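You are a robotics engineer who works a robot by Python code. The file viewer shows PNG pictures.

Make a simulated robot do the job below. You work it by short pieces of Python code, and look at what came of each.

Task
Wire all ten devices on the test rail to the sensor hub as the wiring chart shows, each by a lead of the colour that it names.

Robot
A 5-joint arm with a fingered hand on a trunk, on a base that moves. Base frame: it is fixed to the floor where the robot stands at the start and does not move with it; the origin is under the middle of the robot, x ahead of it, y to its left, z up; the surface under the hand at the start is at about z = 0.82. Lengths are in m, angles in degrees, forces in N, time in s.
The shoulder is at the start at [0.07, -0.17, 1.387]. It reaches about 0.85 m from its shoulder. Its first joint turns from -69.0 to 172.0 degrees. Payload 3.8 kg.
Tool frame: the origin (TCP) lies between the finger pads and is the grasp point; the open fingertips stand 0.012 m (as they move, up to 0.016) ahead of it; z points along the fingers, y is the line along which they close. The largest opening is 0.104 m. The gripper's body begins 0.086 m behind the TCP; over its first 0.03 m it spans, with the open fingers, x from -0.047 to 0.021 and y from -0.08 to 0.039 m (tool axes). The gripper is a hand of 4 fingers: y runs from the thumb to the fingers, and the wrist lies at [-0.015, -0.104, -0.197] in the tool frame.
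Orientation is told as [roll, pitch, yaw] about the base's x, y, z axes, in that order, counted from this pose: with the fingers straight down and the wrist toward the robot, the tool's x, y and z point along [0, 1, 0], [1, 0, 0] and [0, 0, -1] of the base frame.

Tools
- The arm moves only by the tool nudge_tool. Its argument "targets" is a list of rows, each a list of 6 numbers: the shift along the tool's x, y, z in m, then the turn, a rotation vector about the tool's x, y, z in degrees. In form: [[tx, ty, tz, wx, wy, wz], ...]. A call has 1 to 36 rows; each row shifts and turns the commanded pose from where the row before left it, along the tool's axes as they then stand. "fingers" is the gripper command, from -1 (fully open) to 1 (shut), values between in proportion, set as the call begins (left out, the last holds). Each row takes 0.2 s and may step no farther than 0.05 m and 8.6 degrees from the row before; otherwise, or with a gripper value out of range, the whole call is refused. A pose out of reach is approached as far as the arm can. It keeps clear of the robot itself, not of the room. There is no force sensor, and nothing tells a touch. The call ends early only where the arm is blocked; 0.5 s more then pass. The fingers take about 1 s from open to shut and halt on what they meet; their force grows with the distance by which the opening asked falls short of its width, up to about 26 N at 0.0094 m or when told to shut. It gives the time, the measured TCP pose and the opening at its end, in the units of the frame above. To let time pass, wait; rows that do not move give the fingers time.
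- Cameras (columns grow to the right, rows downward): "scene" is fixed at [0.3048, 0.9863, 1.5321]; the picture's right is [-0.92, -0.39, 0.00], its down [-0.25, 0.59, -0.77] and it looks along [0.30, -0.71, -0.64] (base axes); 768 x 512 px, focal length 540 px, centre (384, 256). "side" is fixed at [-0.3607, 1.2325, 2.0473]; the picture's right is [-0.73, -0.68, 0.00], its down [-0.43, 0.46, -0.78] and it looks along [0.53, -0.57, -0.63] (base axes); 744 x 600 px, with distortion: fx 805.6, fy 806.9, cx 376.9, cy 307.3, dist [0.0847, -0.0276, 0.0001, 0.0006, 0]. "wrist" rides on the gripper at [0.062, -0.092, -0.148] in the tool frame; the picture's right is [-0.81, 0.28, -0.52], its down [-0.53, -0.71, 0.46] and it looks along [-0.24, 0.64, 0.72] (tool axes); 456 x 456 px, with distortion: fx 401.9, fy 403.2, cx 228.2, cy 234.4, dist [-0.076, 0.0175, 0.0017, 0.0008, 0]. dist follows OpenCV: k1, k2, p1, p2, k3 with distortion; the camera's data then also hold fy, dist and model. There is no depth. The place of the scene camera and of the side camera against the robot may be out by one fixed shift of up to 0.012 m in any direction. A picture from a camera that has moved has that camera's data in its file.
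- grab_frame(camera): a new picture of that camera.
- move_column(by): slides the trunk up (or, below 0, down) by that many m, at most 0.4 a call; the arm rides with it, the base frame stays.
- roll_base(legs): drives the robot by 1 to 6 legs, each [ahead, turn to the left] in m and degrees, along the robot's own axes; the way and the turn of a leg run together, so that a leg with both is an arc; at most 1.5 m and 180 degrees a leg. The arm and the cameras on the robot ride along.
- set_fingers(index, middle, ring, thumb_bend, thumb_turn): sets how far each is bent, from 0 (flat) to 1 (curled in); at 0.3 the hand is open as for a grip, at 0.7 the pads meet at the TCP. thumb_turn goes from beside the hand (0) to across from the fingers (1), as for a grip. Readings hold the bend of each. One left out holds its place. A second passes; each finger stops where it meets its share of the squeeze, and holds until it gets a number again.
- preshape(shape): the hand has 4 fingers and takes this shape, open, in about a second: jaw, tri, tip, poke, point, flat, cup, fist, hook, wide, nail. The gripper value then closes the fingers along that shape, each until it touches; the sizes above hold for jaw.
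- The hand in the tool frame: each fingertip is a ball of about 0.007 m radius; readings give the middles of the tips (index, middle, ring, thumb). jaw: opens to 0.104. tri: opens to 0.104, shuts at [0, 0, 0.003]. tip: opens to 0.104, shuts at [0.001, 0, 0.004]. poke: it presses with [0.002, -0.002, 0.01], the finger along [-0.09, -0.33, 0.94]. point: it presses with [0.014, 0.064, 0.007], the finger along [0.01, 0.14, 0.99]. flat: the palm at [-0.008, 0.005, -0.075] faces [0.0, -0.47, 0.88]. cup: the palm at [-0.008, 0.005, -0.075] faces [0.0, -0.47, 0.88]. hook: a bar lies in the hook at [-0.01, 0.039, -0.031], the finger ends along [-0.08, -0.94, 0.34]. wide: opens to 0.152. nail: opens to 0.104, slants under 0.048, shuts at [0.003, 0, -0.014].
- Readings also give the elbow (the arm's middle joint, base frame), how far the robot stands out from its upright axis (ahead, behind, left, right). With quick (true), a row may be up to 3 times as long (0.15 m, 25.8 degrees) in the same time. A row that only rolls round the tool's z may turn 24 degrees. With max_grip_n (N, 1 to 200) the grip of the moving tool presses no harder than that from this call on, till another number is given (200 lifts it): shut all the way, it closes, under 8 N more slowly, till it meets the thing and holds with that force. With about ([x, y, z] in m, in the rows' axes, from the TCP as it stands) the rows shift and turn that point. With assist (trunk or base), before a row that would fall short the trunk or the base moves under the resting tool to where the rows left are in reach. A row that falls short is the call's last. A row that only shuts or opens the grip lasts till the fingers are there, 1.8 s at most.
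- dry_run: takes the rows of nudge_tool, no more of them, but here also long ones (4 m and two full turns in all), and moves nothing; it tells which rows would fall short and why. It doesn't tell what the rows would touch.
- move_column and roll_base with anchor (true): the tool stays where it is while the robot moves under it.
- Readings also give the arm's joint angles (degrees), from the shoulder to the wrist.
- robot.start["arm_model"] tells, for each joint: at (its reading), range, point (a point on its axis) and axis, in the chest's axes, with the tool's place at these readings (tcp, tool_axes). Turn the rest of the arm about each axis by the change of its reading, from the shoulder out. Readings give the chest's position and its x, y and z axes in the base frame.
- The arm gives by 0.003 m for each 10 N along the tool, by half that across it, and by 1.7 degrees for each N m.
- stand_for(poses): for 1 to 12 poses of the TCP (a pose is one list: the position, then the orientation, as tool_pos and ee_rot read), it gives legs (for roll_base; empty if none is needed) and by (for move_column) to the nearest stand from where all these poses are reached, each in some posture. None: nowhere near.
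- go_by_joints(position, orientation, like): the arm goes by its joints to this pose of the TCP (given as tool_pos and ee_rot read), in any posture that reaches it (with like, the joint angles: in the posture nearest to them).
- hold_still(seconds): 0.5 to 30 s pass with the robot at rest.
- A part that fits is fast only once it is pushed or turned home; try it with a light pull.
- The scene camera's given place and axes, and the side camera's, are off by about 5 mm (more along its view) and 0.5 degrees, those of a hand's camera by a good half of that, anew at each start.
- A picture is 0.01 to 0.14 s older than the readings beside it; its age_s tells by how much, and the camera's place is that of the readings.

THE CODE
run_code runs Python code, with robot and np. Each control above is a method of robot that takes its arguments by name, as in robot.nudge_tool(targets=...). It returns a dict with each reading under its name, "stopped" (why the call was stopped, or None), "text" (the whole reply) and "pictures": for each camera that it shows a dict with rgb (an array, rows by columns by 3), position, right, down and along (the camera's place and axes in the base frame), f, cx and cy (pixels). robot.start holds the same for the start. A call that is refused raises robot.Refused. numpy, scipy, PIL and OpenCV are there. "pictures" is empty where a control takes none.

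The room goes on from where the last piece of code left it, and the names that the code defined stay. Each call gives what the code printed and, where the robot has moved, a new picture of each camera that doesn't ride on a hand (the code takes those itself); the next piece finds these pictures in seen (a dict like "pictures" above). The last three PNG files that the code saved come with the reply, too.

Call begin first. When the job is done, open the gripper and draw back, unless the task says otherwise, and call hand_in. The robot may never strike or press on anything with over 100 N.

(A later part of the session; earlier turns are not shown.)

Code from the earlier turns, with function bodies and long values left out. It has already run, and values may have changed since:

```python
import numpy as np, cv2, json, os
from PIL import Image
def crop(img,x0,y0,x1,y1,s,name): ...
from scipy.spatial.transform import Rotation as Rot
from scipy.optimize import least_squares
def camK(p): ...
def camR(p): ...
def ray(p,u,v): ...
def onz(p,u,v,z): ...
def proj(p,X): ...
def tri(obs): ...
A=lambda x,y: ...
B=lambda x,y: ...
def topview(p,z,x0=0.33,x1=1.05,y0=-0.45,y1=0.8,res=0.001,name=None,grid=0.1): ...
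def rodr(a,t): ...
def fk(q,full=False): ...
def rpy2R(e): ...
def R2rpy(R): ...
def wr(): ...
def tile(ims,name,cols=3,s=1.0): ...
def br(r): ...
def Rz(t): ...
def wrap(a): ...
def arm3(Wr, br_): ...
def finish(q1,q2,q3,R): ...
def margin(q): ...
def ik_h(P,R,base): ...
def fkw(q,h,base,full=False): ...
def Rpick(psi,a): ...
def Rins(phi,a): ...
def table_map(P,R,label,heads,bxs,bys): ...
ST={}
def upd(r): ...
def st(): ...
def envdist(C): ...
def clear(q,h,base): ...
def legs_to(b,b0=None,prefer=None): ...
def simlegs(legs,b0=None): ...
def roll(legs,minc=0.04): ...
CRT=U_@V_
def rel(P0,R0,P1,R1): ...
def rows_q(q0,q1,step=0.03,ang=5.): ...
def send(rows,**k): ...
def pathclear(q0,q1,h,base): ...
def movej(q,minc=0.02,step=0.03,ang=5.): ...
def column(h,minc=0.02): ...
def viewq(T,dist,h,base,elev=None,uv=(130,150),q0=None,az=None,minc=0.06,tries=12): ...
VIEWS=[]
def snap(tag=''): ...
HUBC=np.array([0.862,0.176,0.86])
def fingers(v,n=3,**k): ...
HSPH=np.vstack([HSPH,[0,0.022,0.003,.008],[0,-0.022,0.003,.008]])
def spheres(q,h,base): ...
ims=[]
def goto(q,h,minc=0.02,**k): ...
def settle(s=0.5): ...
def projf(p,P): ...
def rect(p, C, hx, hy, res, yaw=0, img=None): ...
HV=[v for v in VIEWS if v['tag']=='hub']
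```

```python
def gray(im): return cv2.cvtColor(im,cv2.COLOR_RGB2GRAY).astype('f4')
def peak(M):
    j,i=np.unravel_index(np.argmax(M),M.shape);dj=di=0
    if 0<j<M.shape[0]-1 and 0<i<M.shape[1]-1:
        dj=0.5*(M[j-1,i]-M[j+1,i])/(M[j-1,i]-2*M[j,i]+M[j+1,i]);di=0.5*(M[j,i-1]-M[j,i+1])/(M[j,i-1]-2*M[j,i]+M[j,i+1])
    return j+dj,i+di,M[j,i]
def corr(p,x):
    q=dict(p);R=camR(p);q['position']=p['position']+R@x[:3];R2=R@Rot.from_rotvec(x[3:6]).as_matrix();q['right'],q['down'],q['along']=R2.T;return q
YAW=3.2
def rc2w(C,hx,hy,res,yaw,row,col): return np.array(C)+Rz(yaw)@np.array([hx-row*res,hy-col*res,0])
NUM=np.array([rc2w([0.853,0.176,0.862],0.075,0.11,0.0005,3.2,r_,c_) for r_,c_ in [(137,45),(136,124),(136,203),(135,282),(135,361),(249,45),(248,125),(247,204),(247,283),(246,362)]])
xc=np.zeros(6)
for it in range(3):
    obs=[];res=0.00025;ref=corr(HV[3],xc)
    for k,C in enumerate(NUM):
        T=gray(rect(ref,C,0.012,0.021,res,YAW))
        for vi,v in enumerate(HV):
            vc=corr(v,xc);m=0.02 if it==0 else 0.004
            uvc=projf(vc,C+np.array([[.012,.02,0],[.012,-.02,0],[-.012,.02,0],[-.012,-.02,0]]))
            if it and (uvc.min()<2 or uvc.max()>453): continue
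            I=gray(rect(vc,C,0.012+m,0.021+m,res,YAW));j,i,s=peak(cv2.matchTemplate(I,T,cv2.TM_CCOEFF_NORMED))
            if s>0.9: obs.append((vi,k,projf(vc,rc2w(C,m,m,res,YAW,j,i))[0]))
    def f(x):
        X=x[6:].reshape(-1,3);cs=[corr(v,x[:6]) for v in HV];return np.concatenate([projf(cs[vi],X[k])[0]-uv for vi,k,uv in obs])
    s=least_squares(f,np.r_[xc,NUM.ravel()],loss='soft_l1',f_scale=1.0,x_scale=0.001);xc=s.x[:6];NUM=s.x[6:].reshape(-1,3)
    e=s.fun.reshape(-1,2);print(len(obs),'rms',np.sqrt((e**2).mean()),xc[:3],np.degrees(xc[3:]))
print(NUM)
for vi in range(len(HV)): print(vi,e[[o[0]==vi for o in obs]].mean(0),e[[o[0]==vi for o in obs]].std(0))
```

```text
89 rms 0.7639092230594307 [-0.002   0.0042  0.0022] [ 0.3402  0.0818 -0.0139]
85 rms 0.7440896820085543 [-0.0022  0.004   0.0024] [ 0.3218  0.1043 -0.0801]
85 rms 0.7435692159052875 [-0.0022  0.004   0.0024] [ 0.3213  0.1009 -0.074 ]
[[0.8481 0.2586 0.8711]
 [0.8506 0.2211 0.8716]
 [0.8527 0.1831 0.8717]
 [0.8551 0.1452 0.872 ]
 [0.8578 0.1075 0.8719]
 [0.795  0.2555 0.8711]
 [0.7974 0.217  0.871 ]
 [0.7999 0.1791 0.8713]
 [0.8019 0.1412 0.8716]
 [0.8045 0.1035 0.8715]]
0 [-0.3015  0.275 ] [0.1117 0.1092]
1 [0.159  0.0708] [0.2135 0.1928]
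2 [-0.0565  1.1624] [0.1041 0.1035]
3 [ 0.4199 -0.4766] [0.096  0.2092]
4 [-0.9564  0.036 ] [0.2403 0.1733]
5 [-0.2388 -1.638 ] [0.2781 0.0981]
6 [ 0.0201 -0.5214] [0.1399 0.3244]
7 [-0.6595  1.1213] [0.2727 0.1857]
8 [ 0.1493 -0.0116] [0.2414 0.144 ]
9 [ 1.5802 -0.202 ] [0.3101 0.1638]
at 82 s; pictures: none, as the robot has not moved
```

```python
XC=xc.copy()
CPT0=np.mean([v['R'].T@(v['position']-v['P']) for v in VIEWS],0);CRT0=Rot.from_matrix([v['R'].T@camR(v) for v in VIEWS]).mean().as_matrix();print(CPT0)
def withpose(v,P,R):
    q=dict(v);q['position']=P+R@CPT0;q['right'],q['down'],q['along']=(R@CRT0).T;return q
def toolfromcam(v):
    R=camR(v)@CRT0.T;U,_,V=np.linalg.svd(R);R=U@V;return v['position']-R@CPT0,R
def mix(v,w):
    ps=[toolfromcam(v),(v['P'],v['R']),fkw(v['q'],v['h'],v['base'])];w=np.array(w,float)/sum(w)
    return withpose(v,sum(a*p[0] for a,p in zip(w,ps)),Rot.from_matrix([p[1] for p in ps]).mean(weights=w).as_matrix())
for w in [(1,0,0),(0,1,0),(0,0,1),(1,1,0),(1,0,1),(1,1,1),(2,1,1)]:
    H2=[mix(v,w) for v in HV]
    def f(x):
        X=x[6:].reshape(-1,3);cs=[corr(v,x[:6]) for v in H2];return np.concatenate([projf(cs[vi],X[k])[0]-uv for vi,k,uv in obs])
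    s=least_squares(f,np.r_[XC,NUM.ravel()],x_scale=0.001);print(w,np.sqrt((s.fun**2).mean()),s.x[:3],np.degrees(s.x[3:6]),s.x[6:].reshape(-1,3).mean(0))
for v in HV:
    P,R=toolfromcam(v);P2,R2=fkw(v['q'],v['h'],v['base']);print((v['P']-P)*1000,(P2-P)*1000,Rot.from_matrix(v['R']@R.T).as_rotvec(degrees=True),Rot.from_matrix(R2@R.T).as_rotvec(degrees=True))
```

```text
[ 0.0615 -0.0918 -0.1482]
(1, 0, 0) 0.7364246773575893 [-0.0023  0.0041  0.0018] [0.3237 0.1507 0.0048] [0.826  0.1811 0.8718]
(0, 1, 0) 0.5414981957821601 [0.0033 0.0034 0.0027] [ 0.0704 -0.9785 -0.1284] [0.8268 0.1818 0.8729]
(0, 0, 1) 0.4601769054083995 [ 0.0022  0.0046 -0.0006] [ 0.3235 -0.6248  0.027 ] [0.8234 0.1807 0.8764]
(1, 1, 0) 0.38746971732673535 [0.0005 0.0037 0.0022] [ 0.1891 -0.4105 -0.0658] [0.8264 0.1815 0.8723]
(1, 0, 1) 0.4260641365664492 [-0.0001  0.0043  0.0006] [ 0.3168 -0.2328  0.0148] [0.8247 0.1809 0.8741]
(1, 1, 1) 0.3173687755160671 [0.001  0.004  0.0013] [ 0.2323 -0.4807 -0.0352] [0.8254 0.1812 0.8737]
(2, 1, 1) 0.3766874610252921 [0.0002 0.004  0.0014] [ 0.2528 -0.3216 -0.0259] [0.8255 0.1812 0.8732]
[-0.2439  0.2063  1.3768] [-0.9699 -0.2431  1.3465] [-0.0216  0.0187 -0.0721] [ 0.0038 -0.0485 -0.029 ]
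[-0.375   1.641   0.3576] [-0.4773  0.722   1.769 ] [-0.0198 -0.0263 -0.0725] [-0.04   -0.0009 -0.0732]
[0.5932 0.6492 2.5901] [-0.5933  1.6775  2.1692] [-0.0035 -0.015   0.0259] [-0.0549 -0.0873  0.0149]
[-0.2918 -0.4555 -0.0174] [-0.5141  0.2506  0.7019] [ 0.0468 -0.0113 -0.0783] [-0.0351 -0.0148  0.0137]
[1.4598 0.0359 0.0593] [0.6741 0.618  0.5738] [-0.014  -0.045   0.0121] [-0.0294 -0.0219  0.0391]
[ 0.9357 -0.288  -0.19  ] [ 1.4185  0.1049 -0.5597] [ 0.085  -0.0378 -0.0739] [ 0.045  -0.1169 -0.1047]
[ 0.8983 -0.1322  0.2914] [0.3527 0.2684 0.9657] [0.021  0.0019 0.0653] [-0.0097 -0.0895  0.0774]
[1.5568 1.2935 1.1499] [1.0712 0.8063 2.1144] [-0.091  -0.0718  0.016 ] [ 0.0959 -0.0948 -0.0304]
[ 1.7293 -0.3044  0.5832] [ 1.0803 -1.8234  1.1154] [-0.1117 -0.1271 -0.0018] [-0.1154 -0.0418 -0.0916]
[-1.3581  2.068   1.0456] [0.7651 2.0755 0.4303] [-0.0056  0.0081 -0.0608] [ 0.0517  0.0429 -0.1264]
at 82 s; pictures: none, as the robot has not moved
```

```python
H2=[mix(v,(1,1,1)) for v in HV]
def f(x):
    X=x[6:].reshape(-1,3);cs=[corr(v,x[:6]) for v in H2];return np.r_[np.concatenate([projf(cs[vi],X[k])[0]-uv for vi,k,uv in obs])/1.0,x[:3]/0.003,x[3:6]/np.radians(0.3)]
s=least_squares(f,np.r_[XC,NUM.ravel()],x_scale=0.001);XC=s.x[:6];NUM=s.x[6:].reshape(-1,3);print(XC[:3],np.degrees(XC[3:]),NUM,np.linalg.norm(np.diff(NUM,axis=0),axis=1),np.linalg.norm(NUM[:5]-NUM[5:],axis=1))
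print(np.sqrt(np.diag(np.linalg.inv(s.jac.T@s.jac)))[:9])
def cal(v):
    m=mix(v,(1,1,1));c=corr(m,XC);c['Pm'],c['Rm']=toolfromcam(m);return c
def toolcam(v=None):
    return corr(withpose(VIEWS[0] if v is None else v,np.zeros(3),np.eye(3)),XC)
def zoom(v,c,half,s):
    M=np.array([[s,0,-(c[0]-half)*s],[0,s,-(c[1]-half)*s]],float);im=cv2.warpAffine(v['rgb'],M,(int(2*half*s),int(2*half*s)),flags=cv2.INTER_CUBIC)
    return im,(lambda uv:np.atleast_2d(uv)*s+M[:,2])
def bright(im,g=0.7): return (255*(im/255.)**g).astype(np.uint8)
def circ(im,c,r,col=(0,255,0)): cv2.circle(im,(int(c[0]*16),int(c[1]*16)),int(r*16),col,1,cv2.LINE_AA,4)
def poly(im,pts,col=(0,255,0),closed=True): cv2.polylines(im,[(np.array(pts)*16).astype(np.int32)],closed,col,1,cv2.LINE_AA,4)
tc=toolcam();ims=[]
for v in [VIEWS[0],HV[1],HV[7],HV[8]]:
    for k in (0,3):
        t=v['tips'][k];uv=projf(tc,t)[0];im,m=zoom(v,uv,35,5);im=bright(im);circ(im,m(uv)[0],0.007*402/((t-tc['position'])@tc['along'])*5);ims.append(im)
tile(ims,'a.png',4)
```

```text
[0.0006 0.0036 0.001 ] [ 0.1439 -0.3695 -0.0483] [[0.8472 0.2584 0.8738]
 [0.8497 0.2211 0.8738]
 [0.8518 0.1831 0.8738]
 [0.8544 0.1453 0.8739]
 [0.8571 0.1075 0.8737]
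 [0.7938 0.2551 0.8737]
 [0.7959 0.2169 0.8739]
 [0.7986 0.1792 0.8738]
 [0.8007 0.1415 0.8738]
 [0.8031 0.1038 0.8738]] [0.0374 0.038  0.0379 0.0379 0.1605 0.0383 0.0377 0.0378 0.0377] [0.0535 0.054  0.0533 0.0538 0.0541]
[0.0007 0.0006 0.0008 0.0023 0.0023 0.002  0.001  0.0006 0.001 ]
at 82 s; pictures: a.png
```

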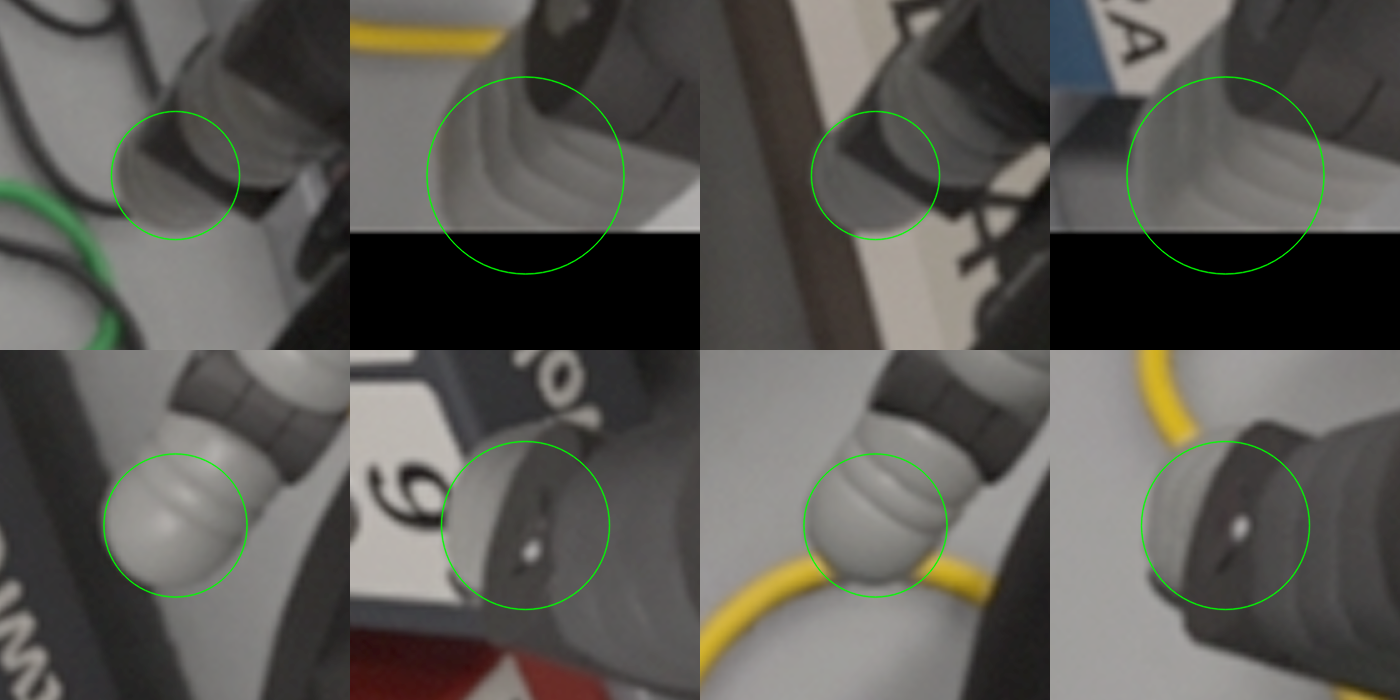

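```python
ZT=0.822;ZH=0.8738;YAW=3.65
def envdist(C):
    c,s=np.cos(np.radians(YAW)),np.sin(np.radians(YAW))
    u=(C[:,0]-0.841)*c+(C[:,1]-0.182)*s;v=-(C[:,0]-0.841)*s+(C[:,1]-0.182)*c;z=C[:,2];X0=np.stack([u,v,z],1)
    def box(lo,hi,X=X0):
        d=np.maximum(np.array(lo)-X,X-np.array(hi));return np.linalg.norm(np.maximum(d,0),axis=1)+np.minimum(d.max(1),0)
    ds=[box([-0.46,-2,0.74],[0.25,0.58,ZT]),box([-0.035,-0.46,0.7],[0.03,0.46,0.888]),box([-0.05,-0.1,0.7],[0.05,0.1,ZH]),0.24-u,box([-0.46,-1.1,0.7],[-0.1,-0.58,0.89]),box([-0.08,-1.1,0.7],[0.25,-0.6,1.16])]
    c,s=np.cos(np.radians(19)),np.sin(np.radians(19));X=np.stack([(u-0.069)*c-(z-0.904)*s,v,(u-0.069)*s+(z-0.904)*c],1)
    ds.append(box([0,-0.215,0],[0.2,0.215,0.31],X))
    return np.min(ds,0)
CH=[cal(v) for v in HV];HC=np.array([0.841,0.182,ZH])
R_=np.array([rect(v,HC,0.06,0.11,0.0002,YAW) for v in CH]).astype('f4');R_[R_.sum(-1)==0]=np.nan
Image.fromarray(bright(np.nan_to_num(np.nanmedian(R_,0)).astype('u1'))).save('a.png')
ims=[]
for el,az,d,uv,h,q0 in [(65,90,0.27,(130,150),1.38,[-50,110,110,-20,120]),(45,130,0.27,(130,150),1.38,[-50,110,120,0,120])]:
    q,c=viewq([0.53,0.17,0.83],d,h,ST['base'],elev=el,az=az,uv=uv,tries=3,q0=q0,minc=0.04);print(q,c,clear(q,h,ST['base']))
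    if clear(q,h,ST['base'])<0.03: print('skip');continue
    r=goto(q,h,0.02);settle();st();ims.append(snap('plug')['rgb'])
    if r['stopped']:break
tile(ims,'b.png',2,1.6)
```

```text
[-58.      68.533  135.8382 -49.1185 -55.7538] 0.5186834992395442 0.10713560113866116
t 85.1 stop None P [0.5337 0.2026 0.9526] rpy [-39.0, 51.2, 156.4] q [-57.9  68.1 135.6 -49.1 -56.4] h 1.3784 base [ 0.0839  0.1458 60.7434] open 0.0304
[-58.      76.4864  79.3499  45.8552  -3.7604] 0.2893745736931571 0.07244114319464057
t 89.1 stop None P [0.6309 0.1415 0.9061] rpy [-33.4, -3.9, 140.6] q [-58.   76.7  79.7  45.4  -3.4] h 1.3785 base [ 0.084   0.1458 60.7434] open 0.0304
at 89 s; pictures: scene, side, a.png, b.png
```

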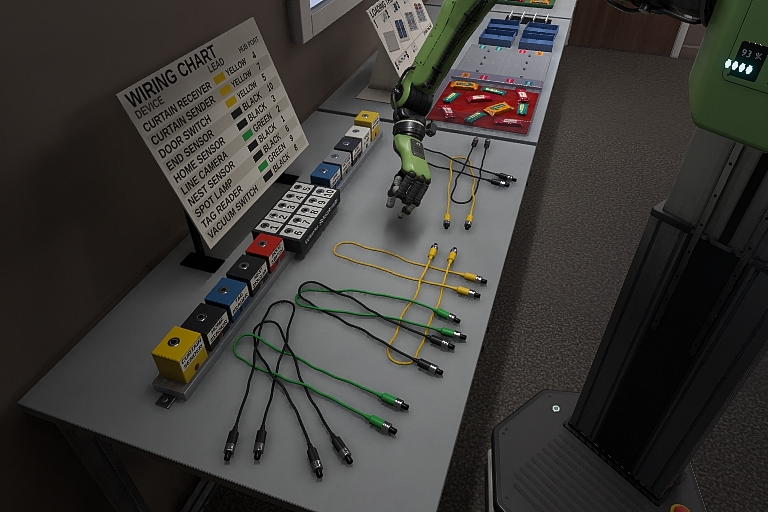

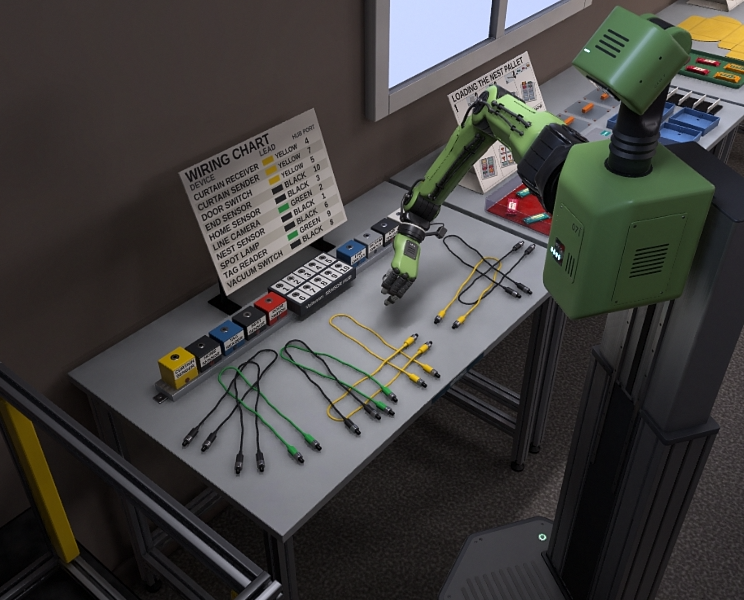

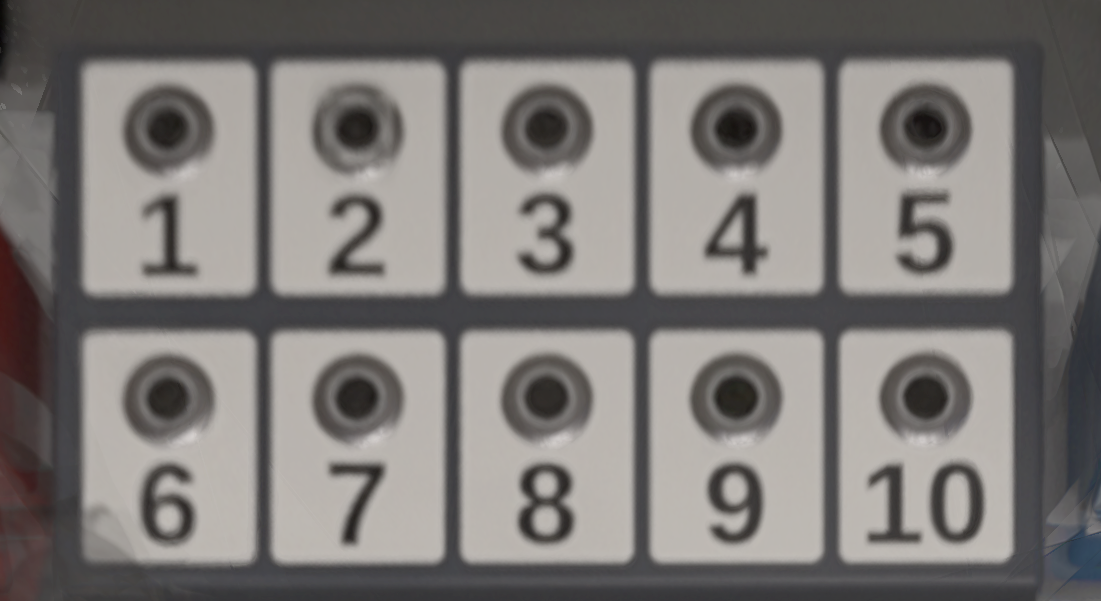

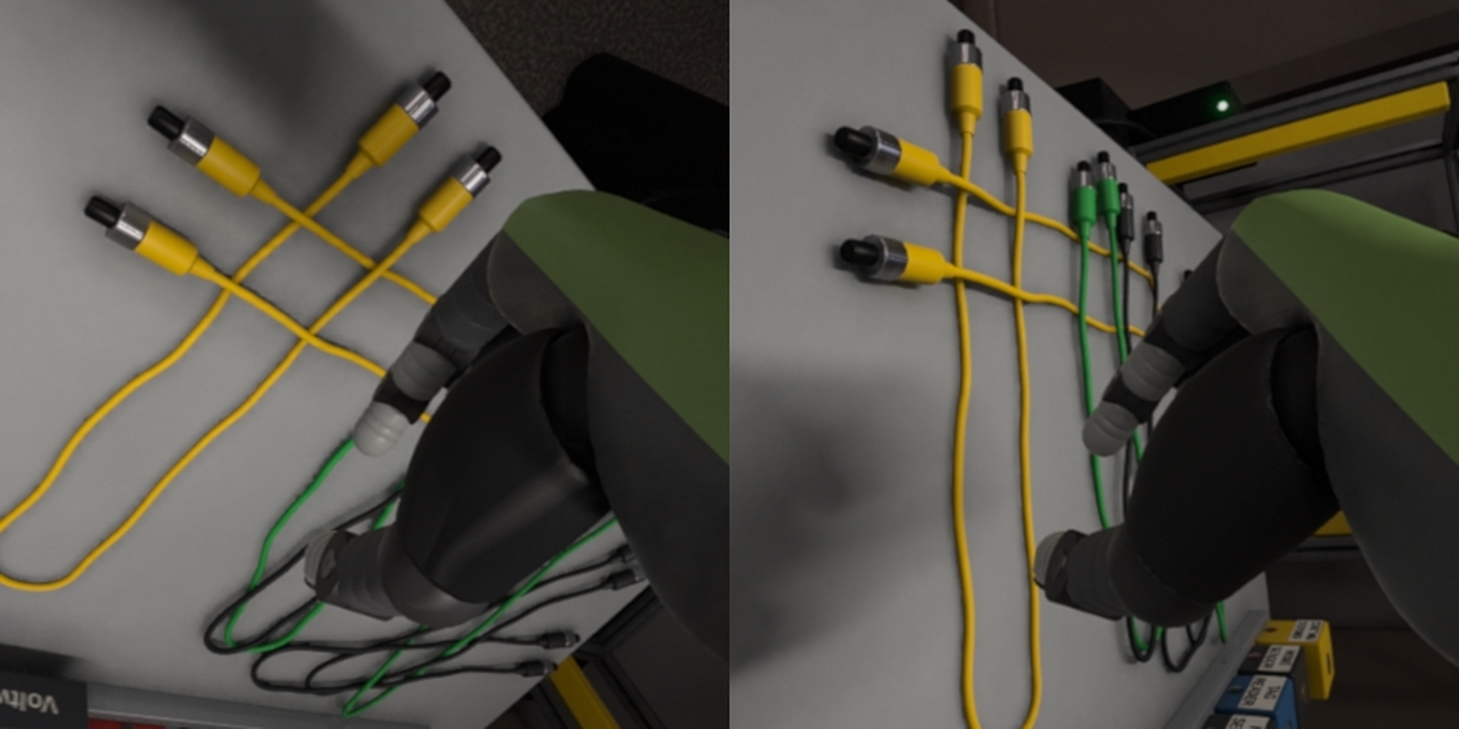

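```python
SOCK={}
for k in range(10):
    SOCK[k+1]=rc2w(HC,0.06,0.11,0.0002,YAW,(129.7-0.2*(k%5)) if k<5 else (399-0.2*(k%5)),168.2+189.4*(k%5))
print(SOCK)
PV=[cal(v) for v in VIEWS if v['tag']=='plug']
ims=[bright(rect(v,[0.50,0.18,0.830],0.085,0.085,0.00025,0)) for v in PV]
tile(ims,'a.png',2)
```

```text
{1: array([0.8701, 0.2604, 0.8738]), 2: array([0.8726, 0.2226, 0.8738]), 3: array([0.875 , 0.1848, 0.8738]), 4: array([0.8775, 0.147 , 0.8738]), 5: array([0.8799, 0.1092, 0.8738]), 6: array([0.8164, 0.2569, 0.8738]), 7: array([0.8188, 0.2191, 0.8738]), 8: array([0.8213, 0.1813, 0.8738]), 9: array([0.8237, 0.1435, 0.8738]), 10: array([0.8262, 0.1057, 0.8738])}
at 89 s; pictures: a.png
```

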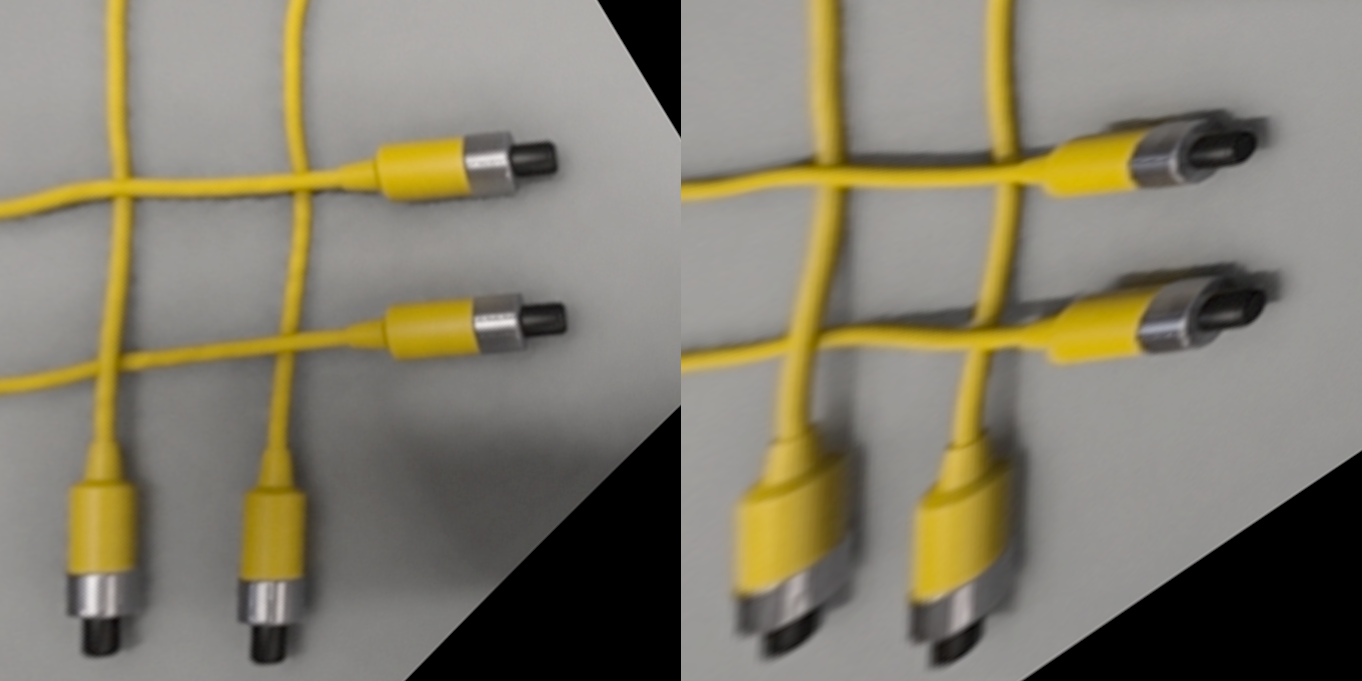

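```python
from scipy.optimize import minimize
from scipy.ndimage import map_coordinates, gaussian_filter
DIM=np.array([0.0115,0.0225,0.045,0.0041,0.0076,0.007])
def plug_edges(cam,tip,n,dim=None):
    s1,s2,s3,r1,r2,r3=DIM if dim is None else dim
    v=cam['position']-(tip-n*0.02);cz=v@n/np.linalg.norm(v);a=v-n*(v@n);a/=np.linalg.norm(a);b=np.cross(n,a)
    P=[];T=[];G=[]
    def line(sa,sb,r,k,g):
        for sg in(1,-1):
            for s in np.linspace(sa,sb,k): P.append(tip-n*s+sg*r*b);T.append(n);G.append(g)
    def arc(s,r,t0,t1,k,g):
        for t in np.radians(np.linspace(t0,t1,k)): P.append(tip-n*s+r*(np.cos(t)*a+np.sin(t)*b));T.append(-np.sin(t)*a+np.cos(t)*b);G.append(g)
    hid=max(0,-cz)/np.sqrt(1-cz*cz)*np.sqrt(r2**2-r1**2)
    if s1-hid-0.001>0.003: line(0.002,s1-hid-0.001,r1,6,0)
    line(s1+0.001,s2-0.001,r2,7,1);line(s2+0.0015,s3-0.002,r3,12,2)
    o=180 if cz>0 else 0
    arc(0.0002,r1*0.8,o-60,o+60,7,3)
    arc(s1,r2,-80,-40,4,4);arc(s1,r2,40,80,4,4)
    if cz<0.25: arc(s1,r2,-25,25,5,4)
    arc(s2,r2 if cz>0 else (r2+r3)/2,-70,70,15,5)
    arc(s3-0.0003,r3*0.93,180-o-80,180-o-42,4,6);arc(s3-0.0003,r3*0.93,180-o+42,180-o+80,4,6)
    P=np.array(P);uv=projf(cam,P);t=projf(cam,P+1e-4*np.array(T))-uv;t/=np.linalg.norm(t,axis=1)[:,None]+1e-12
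    return uv,np.stack([-t[:,1],t[:,0]],1),np.array(G)
def grads(rgb,sig):
    I=(rgb.astype('f4')/255)**0.6
    return np.stack([gaussian_filter(I[...,c],sig,order=o) for c in range(3) for o in((0,1),(1,0))],-1)*max(sig,1.0)
def samp(Gm,uv):
    return cv2.remap(Gm[...,:3],uv[:,0:1].astype('f4'),uv[:,1:2].astype('f4'),cv2.INTER_CUBIC)[:,0],cv2.remap(Gm[...,3:],uv[:,0:1].astype('f4'),uv[:,1:2].astype('f4'),cv2.INTER_CUBIC)[:,0]
def escore(Gm,uv,nr):
    g=np.stack([map_coordinates(Gm[...,k],[uv[:,1],uv[:,0]],order=2,prefilter=False,mode='constant') for k in range(6)],1).reshape(-1,3,2)
    gn=np.sqrt(((g*nr[:,None,:]).sum(-1)**2).mean(1));return np.sqrt(gn+0.002).mean()
def ndir(psi,el=0): psi,el=np.radians([psi,el]);return np.array([np.cos(psi)*np.cos(el),np.sin(psi)*np.cos(el),np.sin(el)])
def draw_plug(cam,tip,n,half=70,s=4,extra=None):
    c=projf(cam,tip-n*0.022)[0];im,m=zoom(cam,c,half,s);im=bright(im);uv,nr,G=plug_edges(cam,tip,n)
    for p_ in m(uv): cv2.circle(im,(int(p_[0]*16),int(p_[1]*16)),16,(255,0,255),-1,cv2.LINE_AA,4)
    if extra: extra(im,m)
    return im
GM=[grads(v['rgb'],0.8) for v in PV]
C0=np.array([0.5,0.18,0.83])
init=[(rc2w(C0,.085,.085,.00025,0,157,557),-84.5),(rc2w(C0,.085,.085,.00025,0,317,567),-85.5),(rc2w(C0,.085,.085,.00025,0,654,100),179),(rc2w(C0,.085,.085,.00025,0,661,268),176)]
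xs=[np.r_[t*1000,ps,0] for t,ps in init];dim=DIM.copy()
def cost(x,dim,Gs): return -sum(escore(g,*plug_edges(v,x[:3]/1000,ndir(x[3],x[4]),dim)[:2]) for g,v in zip(Gs,PV))
def nm(f,x0,sc,it=600): 
    x0=np.array(x0,float);return minimize(f,x0,method='Nelder-Mead',options=dict(initial_simplex=np.vstack([x0,x0+np.diag(np.ones(len(x0))*sc)]),maxfev=it,xatol=0.02,fatol=1e-5))
G2=[grads(v['rgb'],1.8) for v in PV]
xs=[nm(lambda x:cost(x,dim,G2),x,1.5).x for x in xs]
for it in range(2):
    xs=[nm(lambda x:cost(x,dim,GM),x,0.7).x for x in xs]
    dim=nm(lambda d:sum(cost(x,d/1000,GM) for x in xs),dim*1000,0.4,300).x/1000;print(dim*1000)
print(np.array(xs));DIM=dim
tile([draw_plug(v,x[:3]/1000,ndir(x[3],x[4]),45,4) for v in PV for x in xs],'a.png',4)
```

```text
[11.2908 22.4602 43.9938  3.8787  7.396   6.649 ]
[11.1905 22.2929 43.7518  3.8799  7.271   6.5987]
[[546.8276 126.2257 826.4883 -84.3195  -1.1217]
 [506.0041 123.7893 826.4782 -84.8875  -2.5092]
 [420.397  242.3326 826.577  176.9086  -2.8252]
 [418.6624 199.8266 827.0002 175.9131  -2.046 ]]
at 89 s; pictures: a.png
```

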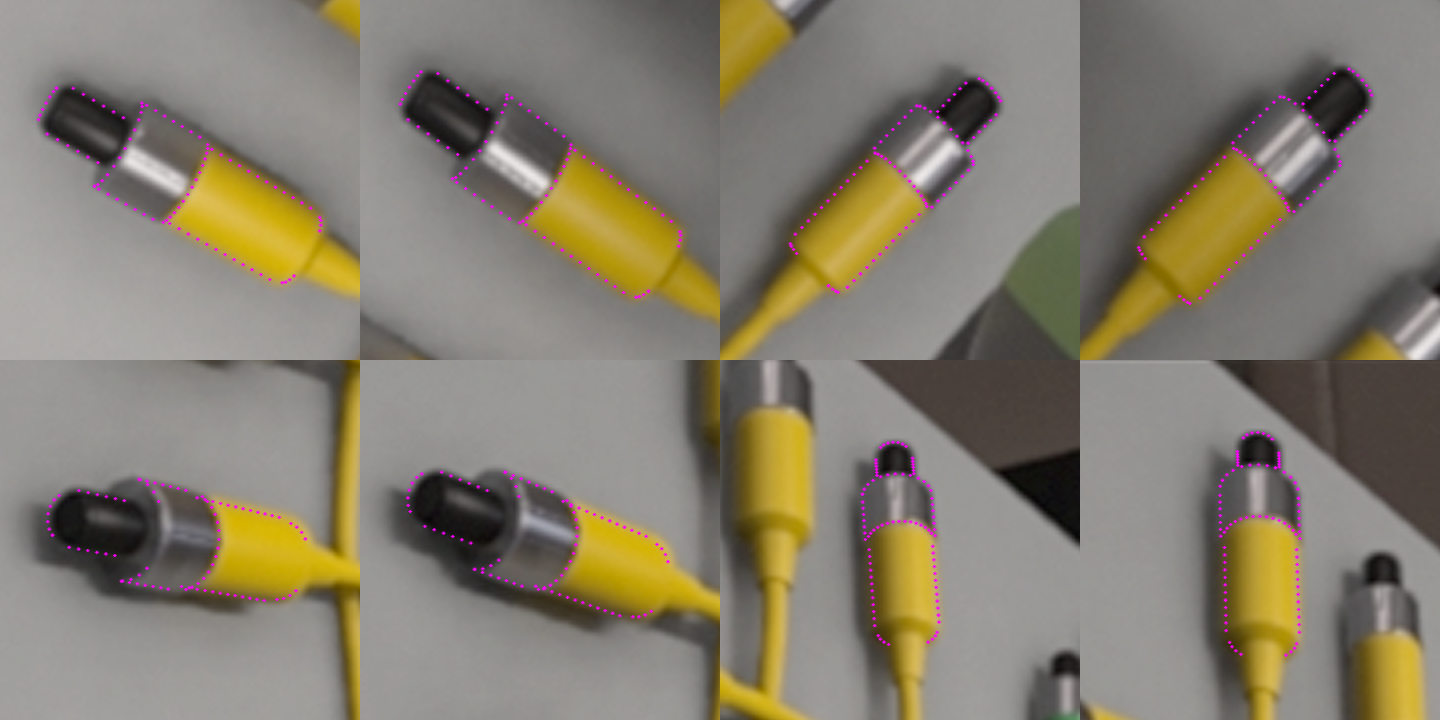

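```python
ZT=0.820;ZP=0.8275;DIM=np.array([0.0113,0.0224,0.044,0.0039,0.0073,0.0067])
ims=[]
def look(T,d,h,el,az,uv=(130,170),q0=None,tries=3,tag='',minc=0.06):
    q,c=viewq(T,d,h,ST['base'],elev=el,az=az,uv=uv,tries=tries,q0=q0,minc=minc);print('q',q,'cost %.2f clear %.3f'%(c,clear(q,h,ST['base'])))
    if clear(q,h,ST['base'])<0.03 or c>8: print('skip');return None
    r=goto(q,h,0.025);settle()
    if r['stopped']: raise RuntimeError(r['stopped'])
    v=snap(tag);ims.append(v['rgb']);return v
for T,d,h,el,az,q0 in [([0.85,-0.09,0.885],0.36,1.42,60,-10,[-50,90,90,-40,-60]),([0.85,-0.03,0.885],0.30,1.38,55,20,[-50,90,90,-40,60]),([0.85,-0.15,0.885],0.30,1.3,35,-20,[-50,70,90,-40,100]),([0.85,-0.15,0.885],0.30,1.4,55,-20,[-50,70,90,-40,100]),
   ([0.83,0.45,0.885],0.38,1.42,50,40,[0,70,80,-20,100]),([0.83,0.39,0.885],0.30,1.3,35,30,[0,70,80,-20,60]),([0.83,0.52,0.885],0.30,1.35,40,40,[0,70,60,-20,-40]),([0.83,0.5,0.885],0.30,1.42,60,40,[20,50,60,-40,90])]:
    look(T,d,h,el,az,q0=q0,tries=1,tag='dev')
tile(ims,'a.png',4,0.85)
```

```text
q [-58.      74.2277 107.6526 -66.7989 -78.0448] cost 0.40 clear 0.114
q [-58.      82.0817 103.5274 -59.279  -55.6056] cost 0.67 clear 0.070
q [-58.      82.0603  99.1466 -87.1072  -7.5069] cost 0.44 clear 0.059
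q [-58.      73.9929  91.1383 -53.7389 -60.1692] cost 0.32 clear 0.060
q [ -9.0515  27.7119 108.3973 -59.7039 164.    ] cost 0.14 clear 0.143
q [-43.1047  95.6832 107.3277 -45.1672  93.8478] cost 0.04 clear 0.060
q [ 24.9553  25.1835  84.5409 -60.9943 -78.6091] cost 0.03 clear 0.115
q [ 47.3355  22.7042  44.1352 -62.7428 -74.049 ] cost 0.20 clear 0.107
at 143 s; pictures: scene, side, a.png
```

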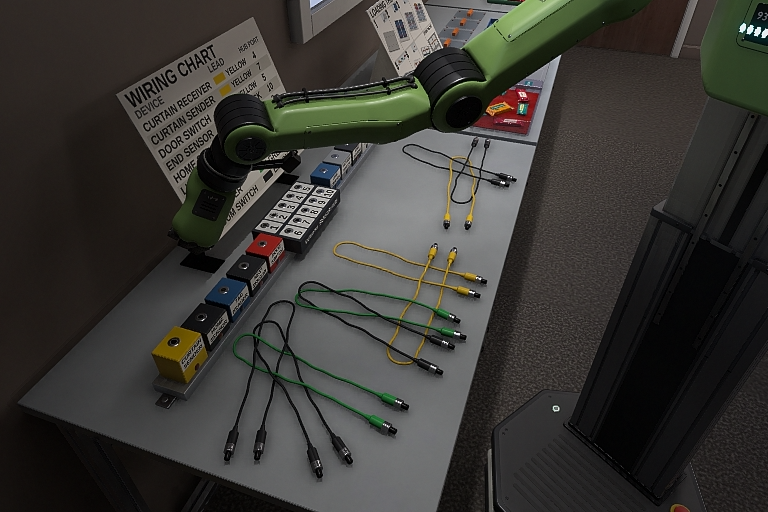

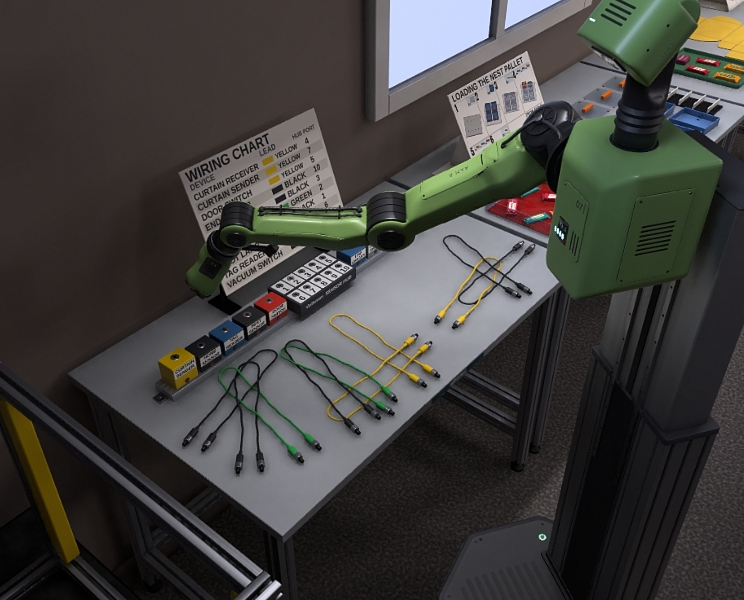

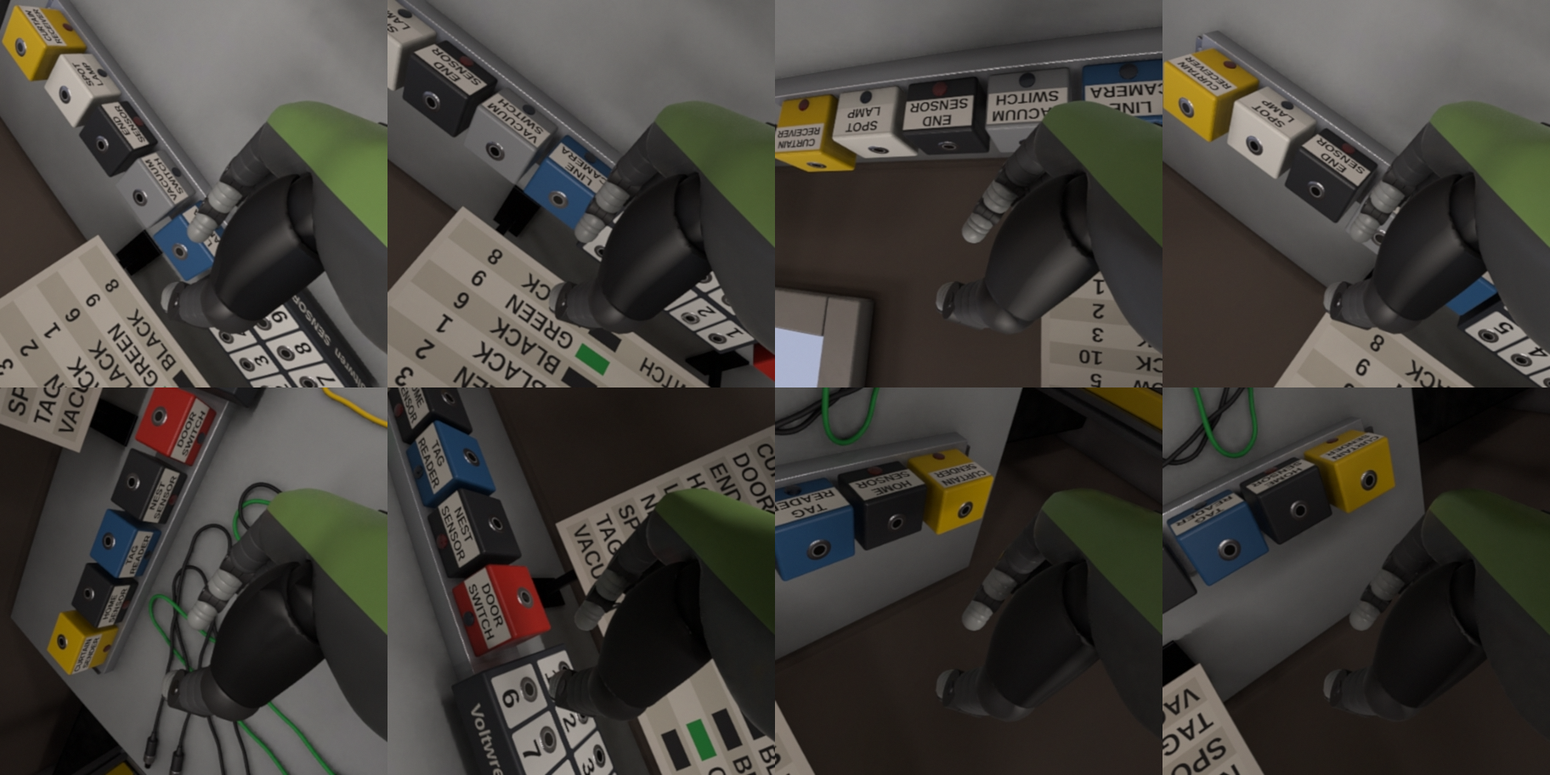

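```python
DEV=['sender','home','tag','nest','door','camera','vacuum','end','lamp','receiver']
DV=[cal(v) for v in VIEWS if v['tag']=='dev']
s_=0.85
clicks={'receiver':[(0,20,47),(2,817,164),(3,1186,106)],'lamp':[(0,65,95),(2,879,149),(3,1255,145)],'end':[(0,100,143),(1,431,101),(2,948,146),(3,1316,190)],'vacuum':[(0,140,197),(1,495,151)],'camera':[(0,180,251),(1,558,199)],
'door':[(4,160,416),(5,524,596)],'nest':[(4,133,482),(5,495,523)],'tag':[(4,108,541),(5,471,457),(6,818,549),(7,1229,549)],'home':[(4,88,594),(5,448,399),(6,895,521),(7,1299,509)],'sender':[(4,62,641),(6,964,510),(7,1371,479)]}
TH=np.radians(np.arange(0,360,10));CIR=np.stack([np.cos(TH),np.sin(TH),0*TH],1)
def sock_edges(cam,X):
    P=np.vstack([X+0.0045*CIR+[0,0,0.0005],X+0.009*CIR]);T=np.vstack([np.cross([0,0,1],CIR)]*2)
    uv=projf(cam,P);t=projf(cam,P+1e-4*T)-uv;t/=np.linalg.norm(t,axis=1)[:,None]+1e-12;return uv,np.stack([-t[:,1],t[:,0]],1)
def draw_sock(cam,X,half=22,s=5):
    im,m=zoom(cam,projf(cam,X)[0],half,s);im=bright(im)
    for p_ in m(sock_edges(cam,X)[0]): cv2.circle(im,(int(p_[0]*16),int(p_[1]*16)),12,(255,0,255),-1,cv2.LINE_AA,4)
    return im
ims=[];GD=[grads(v['rgb'],0.8) for v in DV];GH=[grads(v['rgb'],0.8) for v in CH]
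extra={'camera':[0,1,2-1,7,8],'door':[3,4,7],'nest':[3,4],'tag':[4]}
for d in DEV:
    ob=[(DV[k],(x+.5)/s_-.5-456*(k%4),(y+.5)/s_-.5-456*(k//4)) for k,x,y in clicks[d]];X,e=tri(ob)
    vs=[(DV[k],GD[k]) for k,_,_ in clicks[d]]+[(CH[k],GH[k]) for k in {'camera':[0,3,8],'door':[4,7],'nest':[3,4],'tag':[4]}.get(d,[])]
    for it in range(2):
        ob2=[]
        for v,g in vs:
            o=[oo for oo in ob if oo[0] is v];X0=onz(v,o[0][1],o[0][2],X[2]) if o else X
            best=max(((escore(g,*sock_edges(v,X0+[a/1e3,b/1e3,0])),a,b) for a in np.arange(-4,4.1,1) for b in np.arange(-4,4.1,1)))
            x=nm(lambda x:-escore(g,*sock_edges(v,X0+np.r_[x/1e3,0])),best[1:],0.5).x;Xv=X0+np.r_[x/1e3,0];ob2.append((v,*projf(v,Xv)[0]))
        X,e=tri(ob2)
    SOCK[d]=X;print(d,X,np.round(np.array(e)*1000,1),Rz(YAW).T@(X-HC));ims+=[draw_sock(v,X,18,4) for v,g in vs]
tile(ims,'a.png',9)
```

```text
sender [0.8149 0.5948 0.8992] [0.5 0.4 0.2] [0.0002 0.4136 0.0254]
home [0.8196 0.5283 0.8856] [0.2 0.7 0.5 0.1] [0.0006 0.347  0.0118]
tag [0.8246 0.4608 0.8854] [0.1 0.7 0.5 0.1 0.9] [0.0013 0.2793 0.0116]
nest [0.8295 0.3938 0.8837] [0.7 1.2 0.3 0.6] [0.002  0.2121 0.0099]
door [0.8338 0.3255 0.8848] [0.3 0.3 0.5 0.1] [0.0019 0.1437 0.011 ]
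camera [0.8522 0.04   0.8851] [0.2 0.4 0.4 0.3 0.3] [ 0.0021 -0.1424  0.0113]
vacuum [ 0.8578 -0.0283  0.8844] [0.2 0.2] [ 0.0034 -0.2109  0.0106]
end [ 0.8601 -0.0964  0.8853] [0.3 0.2 0.2 0.4] [ 0.0014 -0.2791  0.0115]
lamp [ 0.8658 -0.1645  0.8851] [0.  0.6 0.6] [ 0.0027 -0.3473  0.0113]
receiver [ 0.8699 -0.2323  0.8972] [0.1 0.7 0.7] [ 0.0025 -0.4153  0.0234]
at 143 s; pictures: a.png
```

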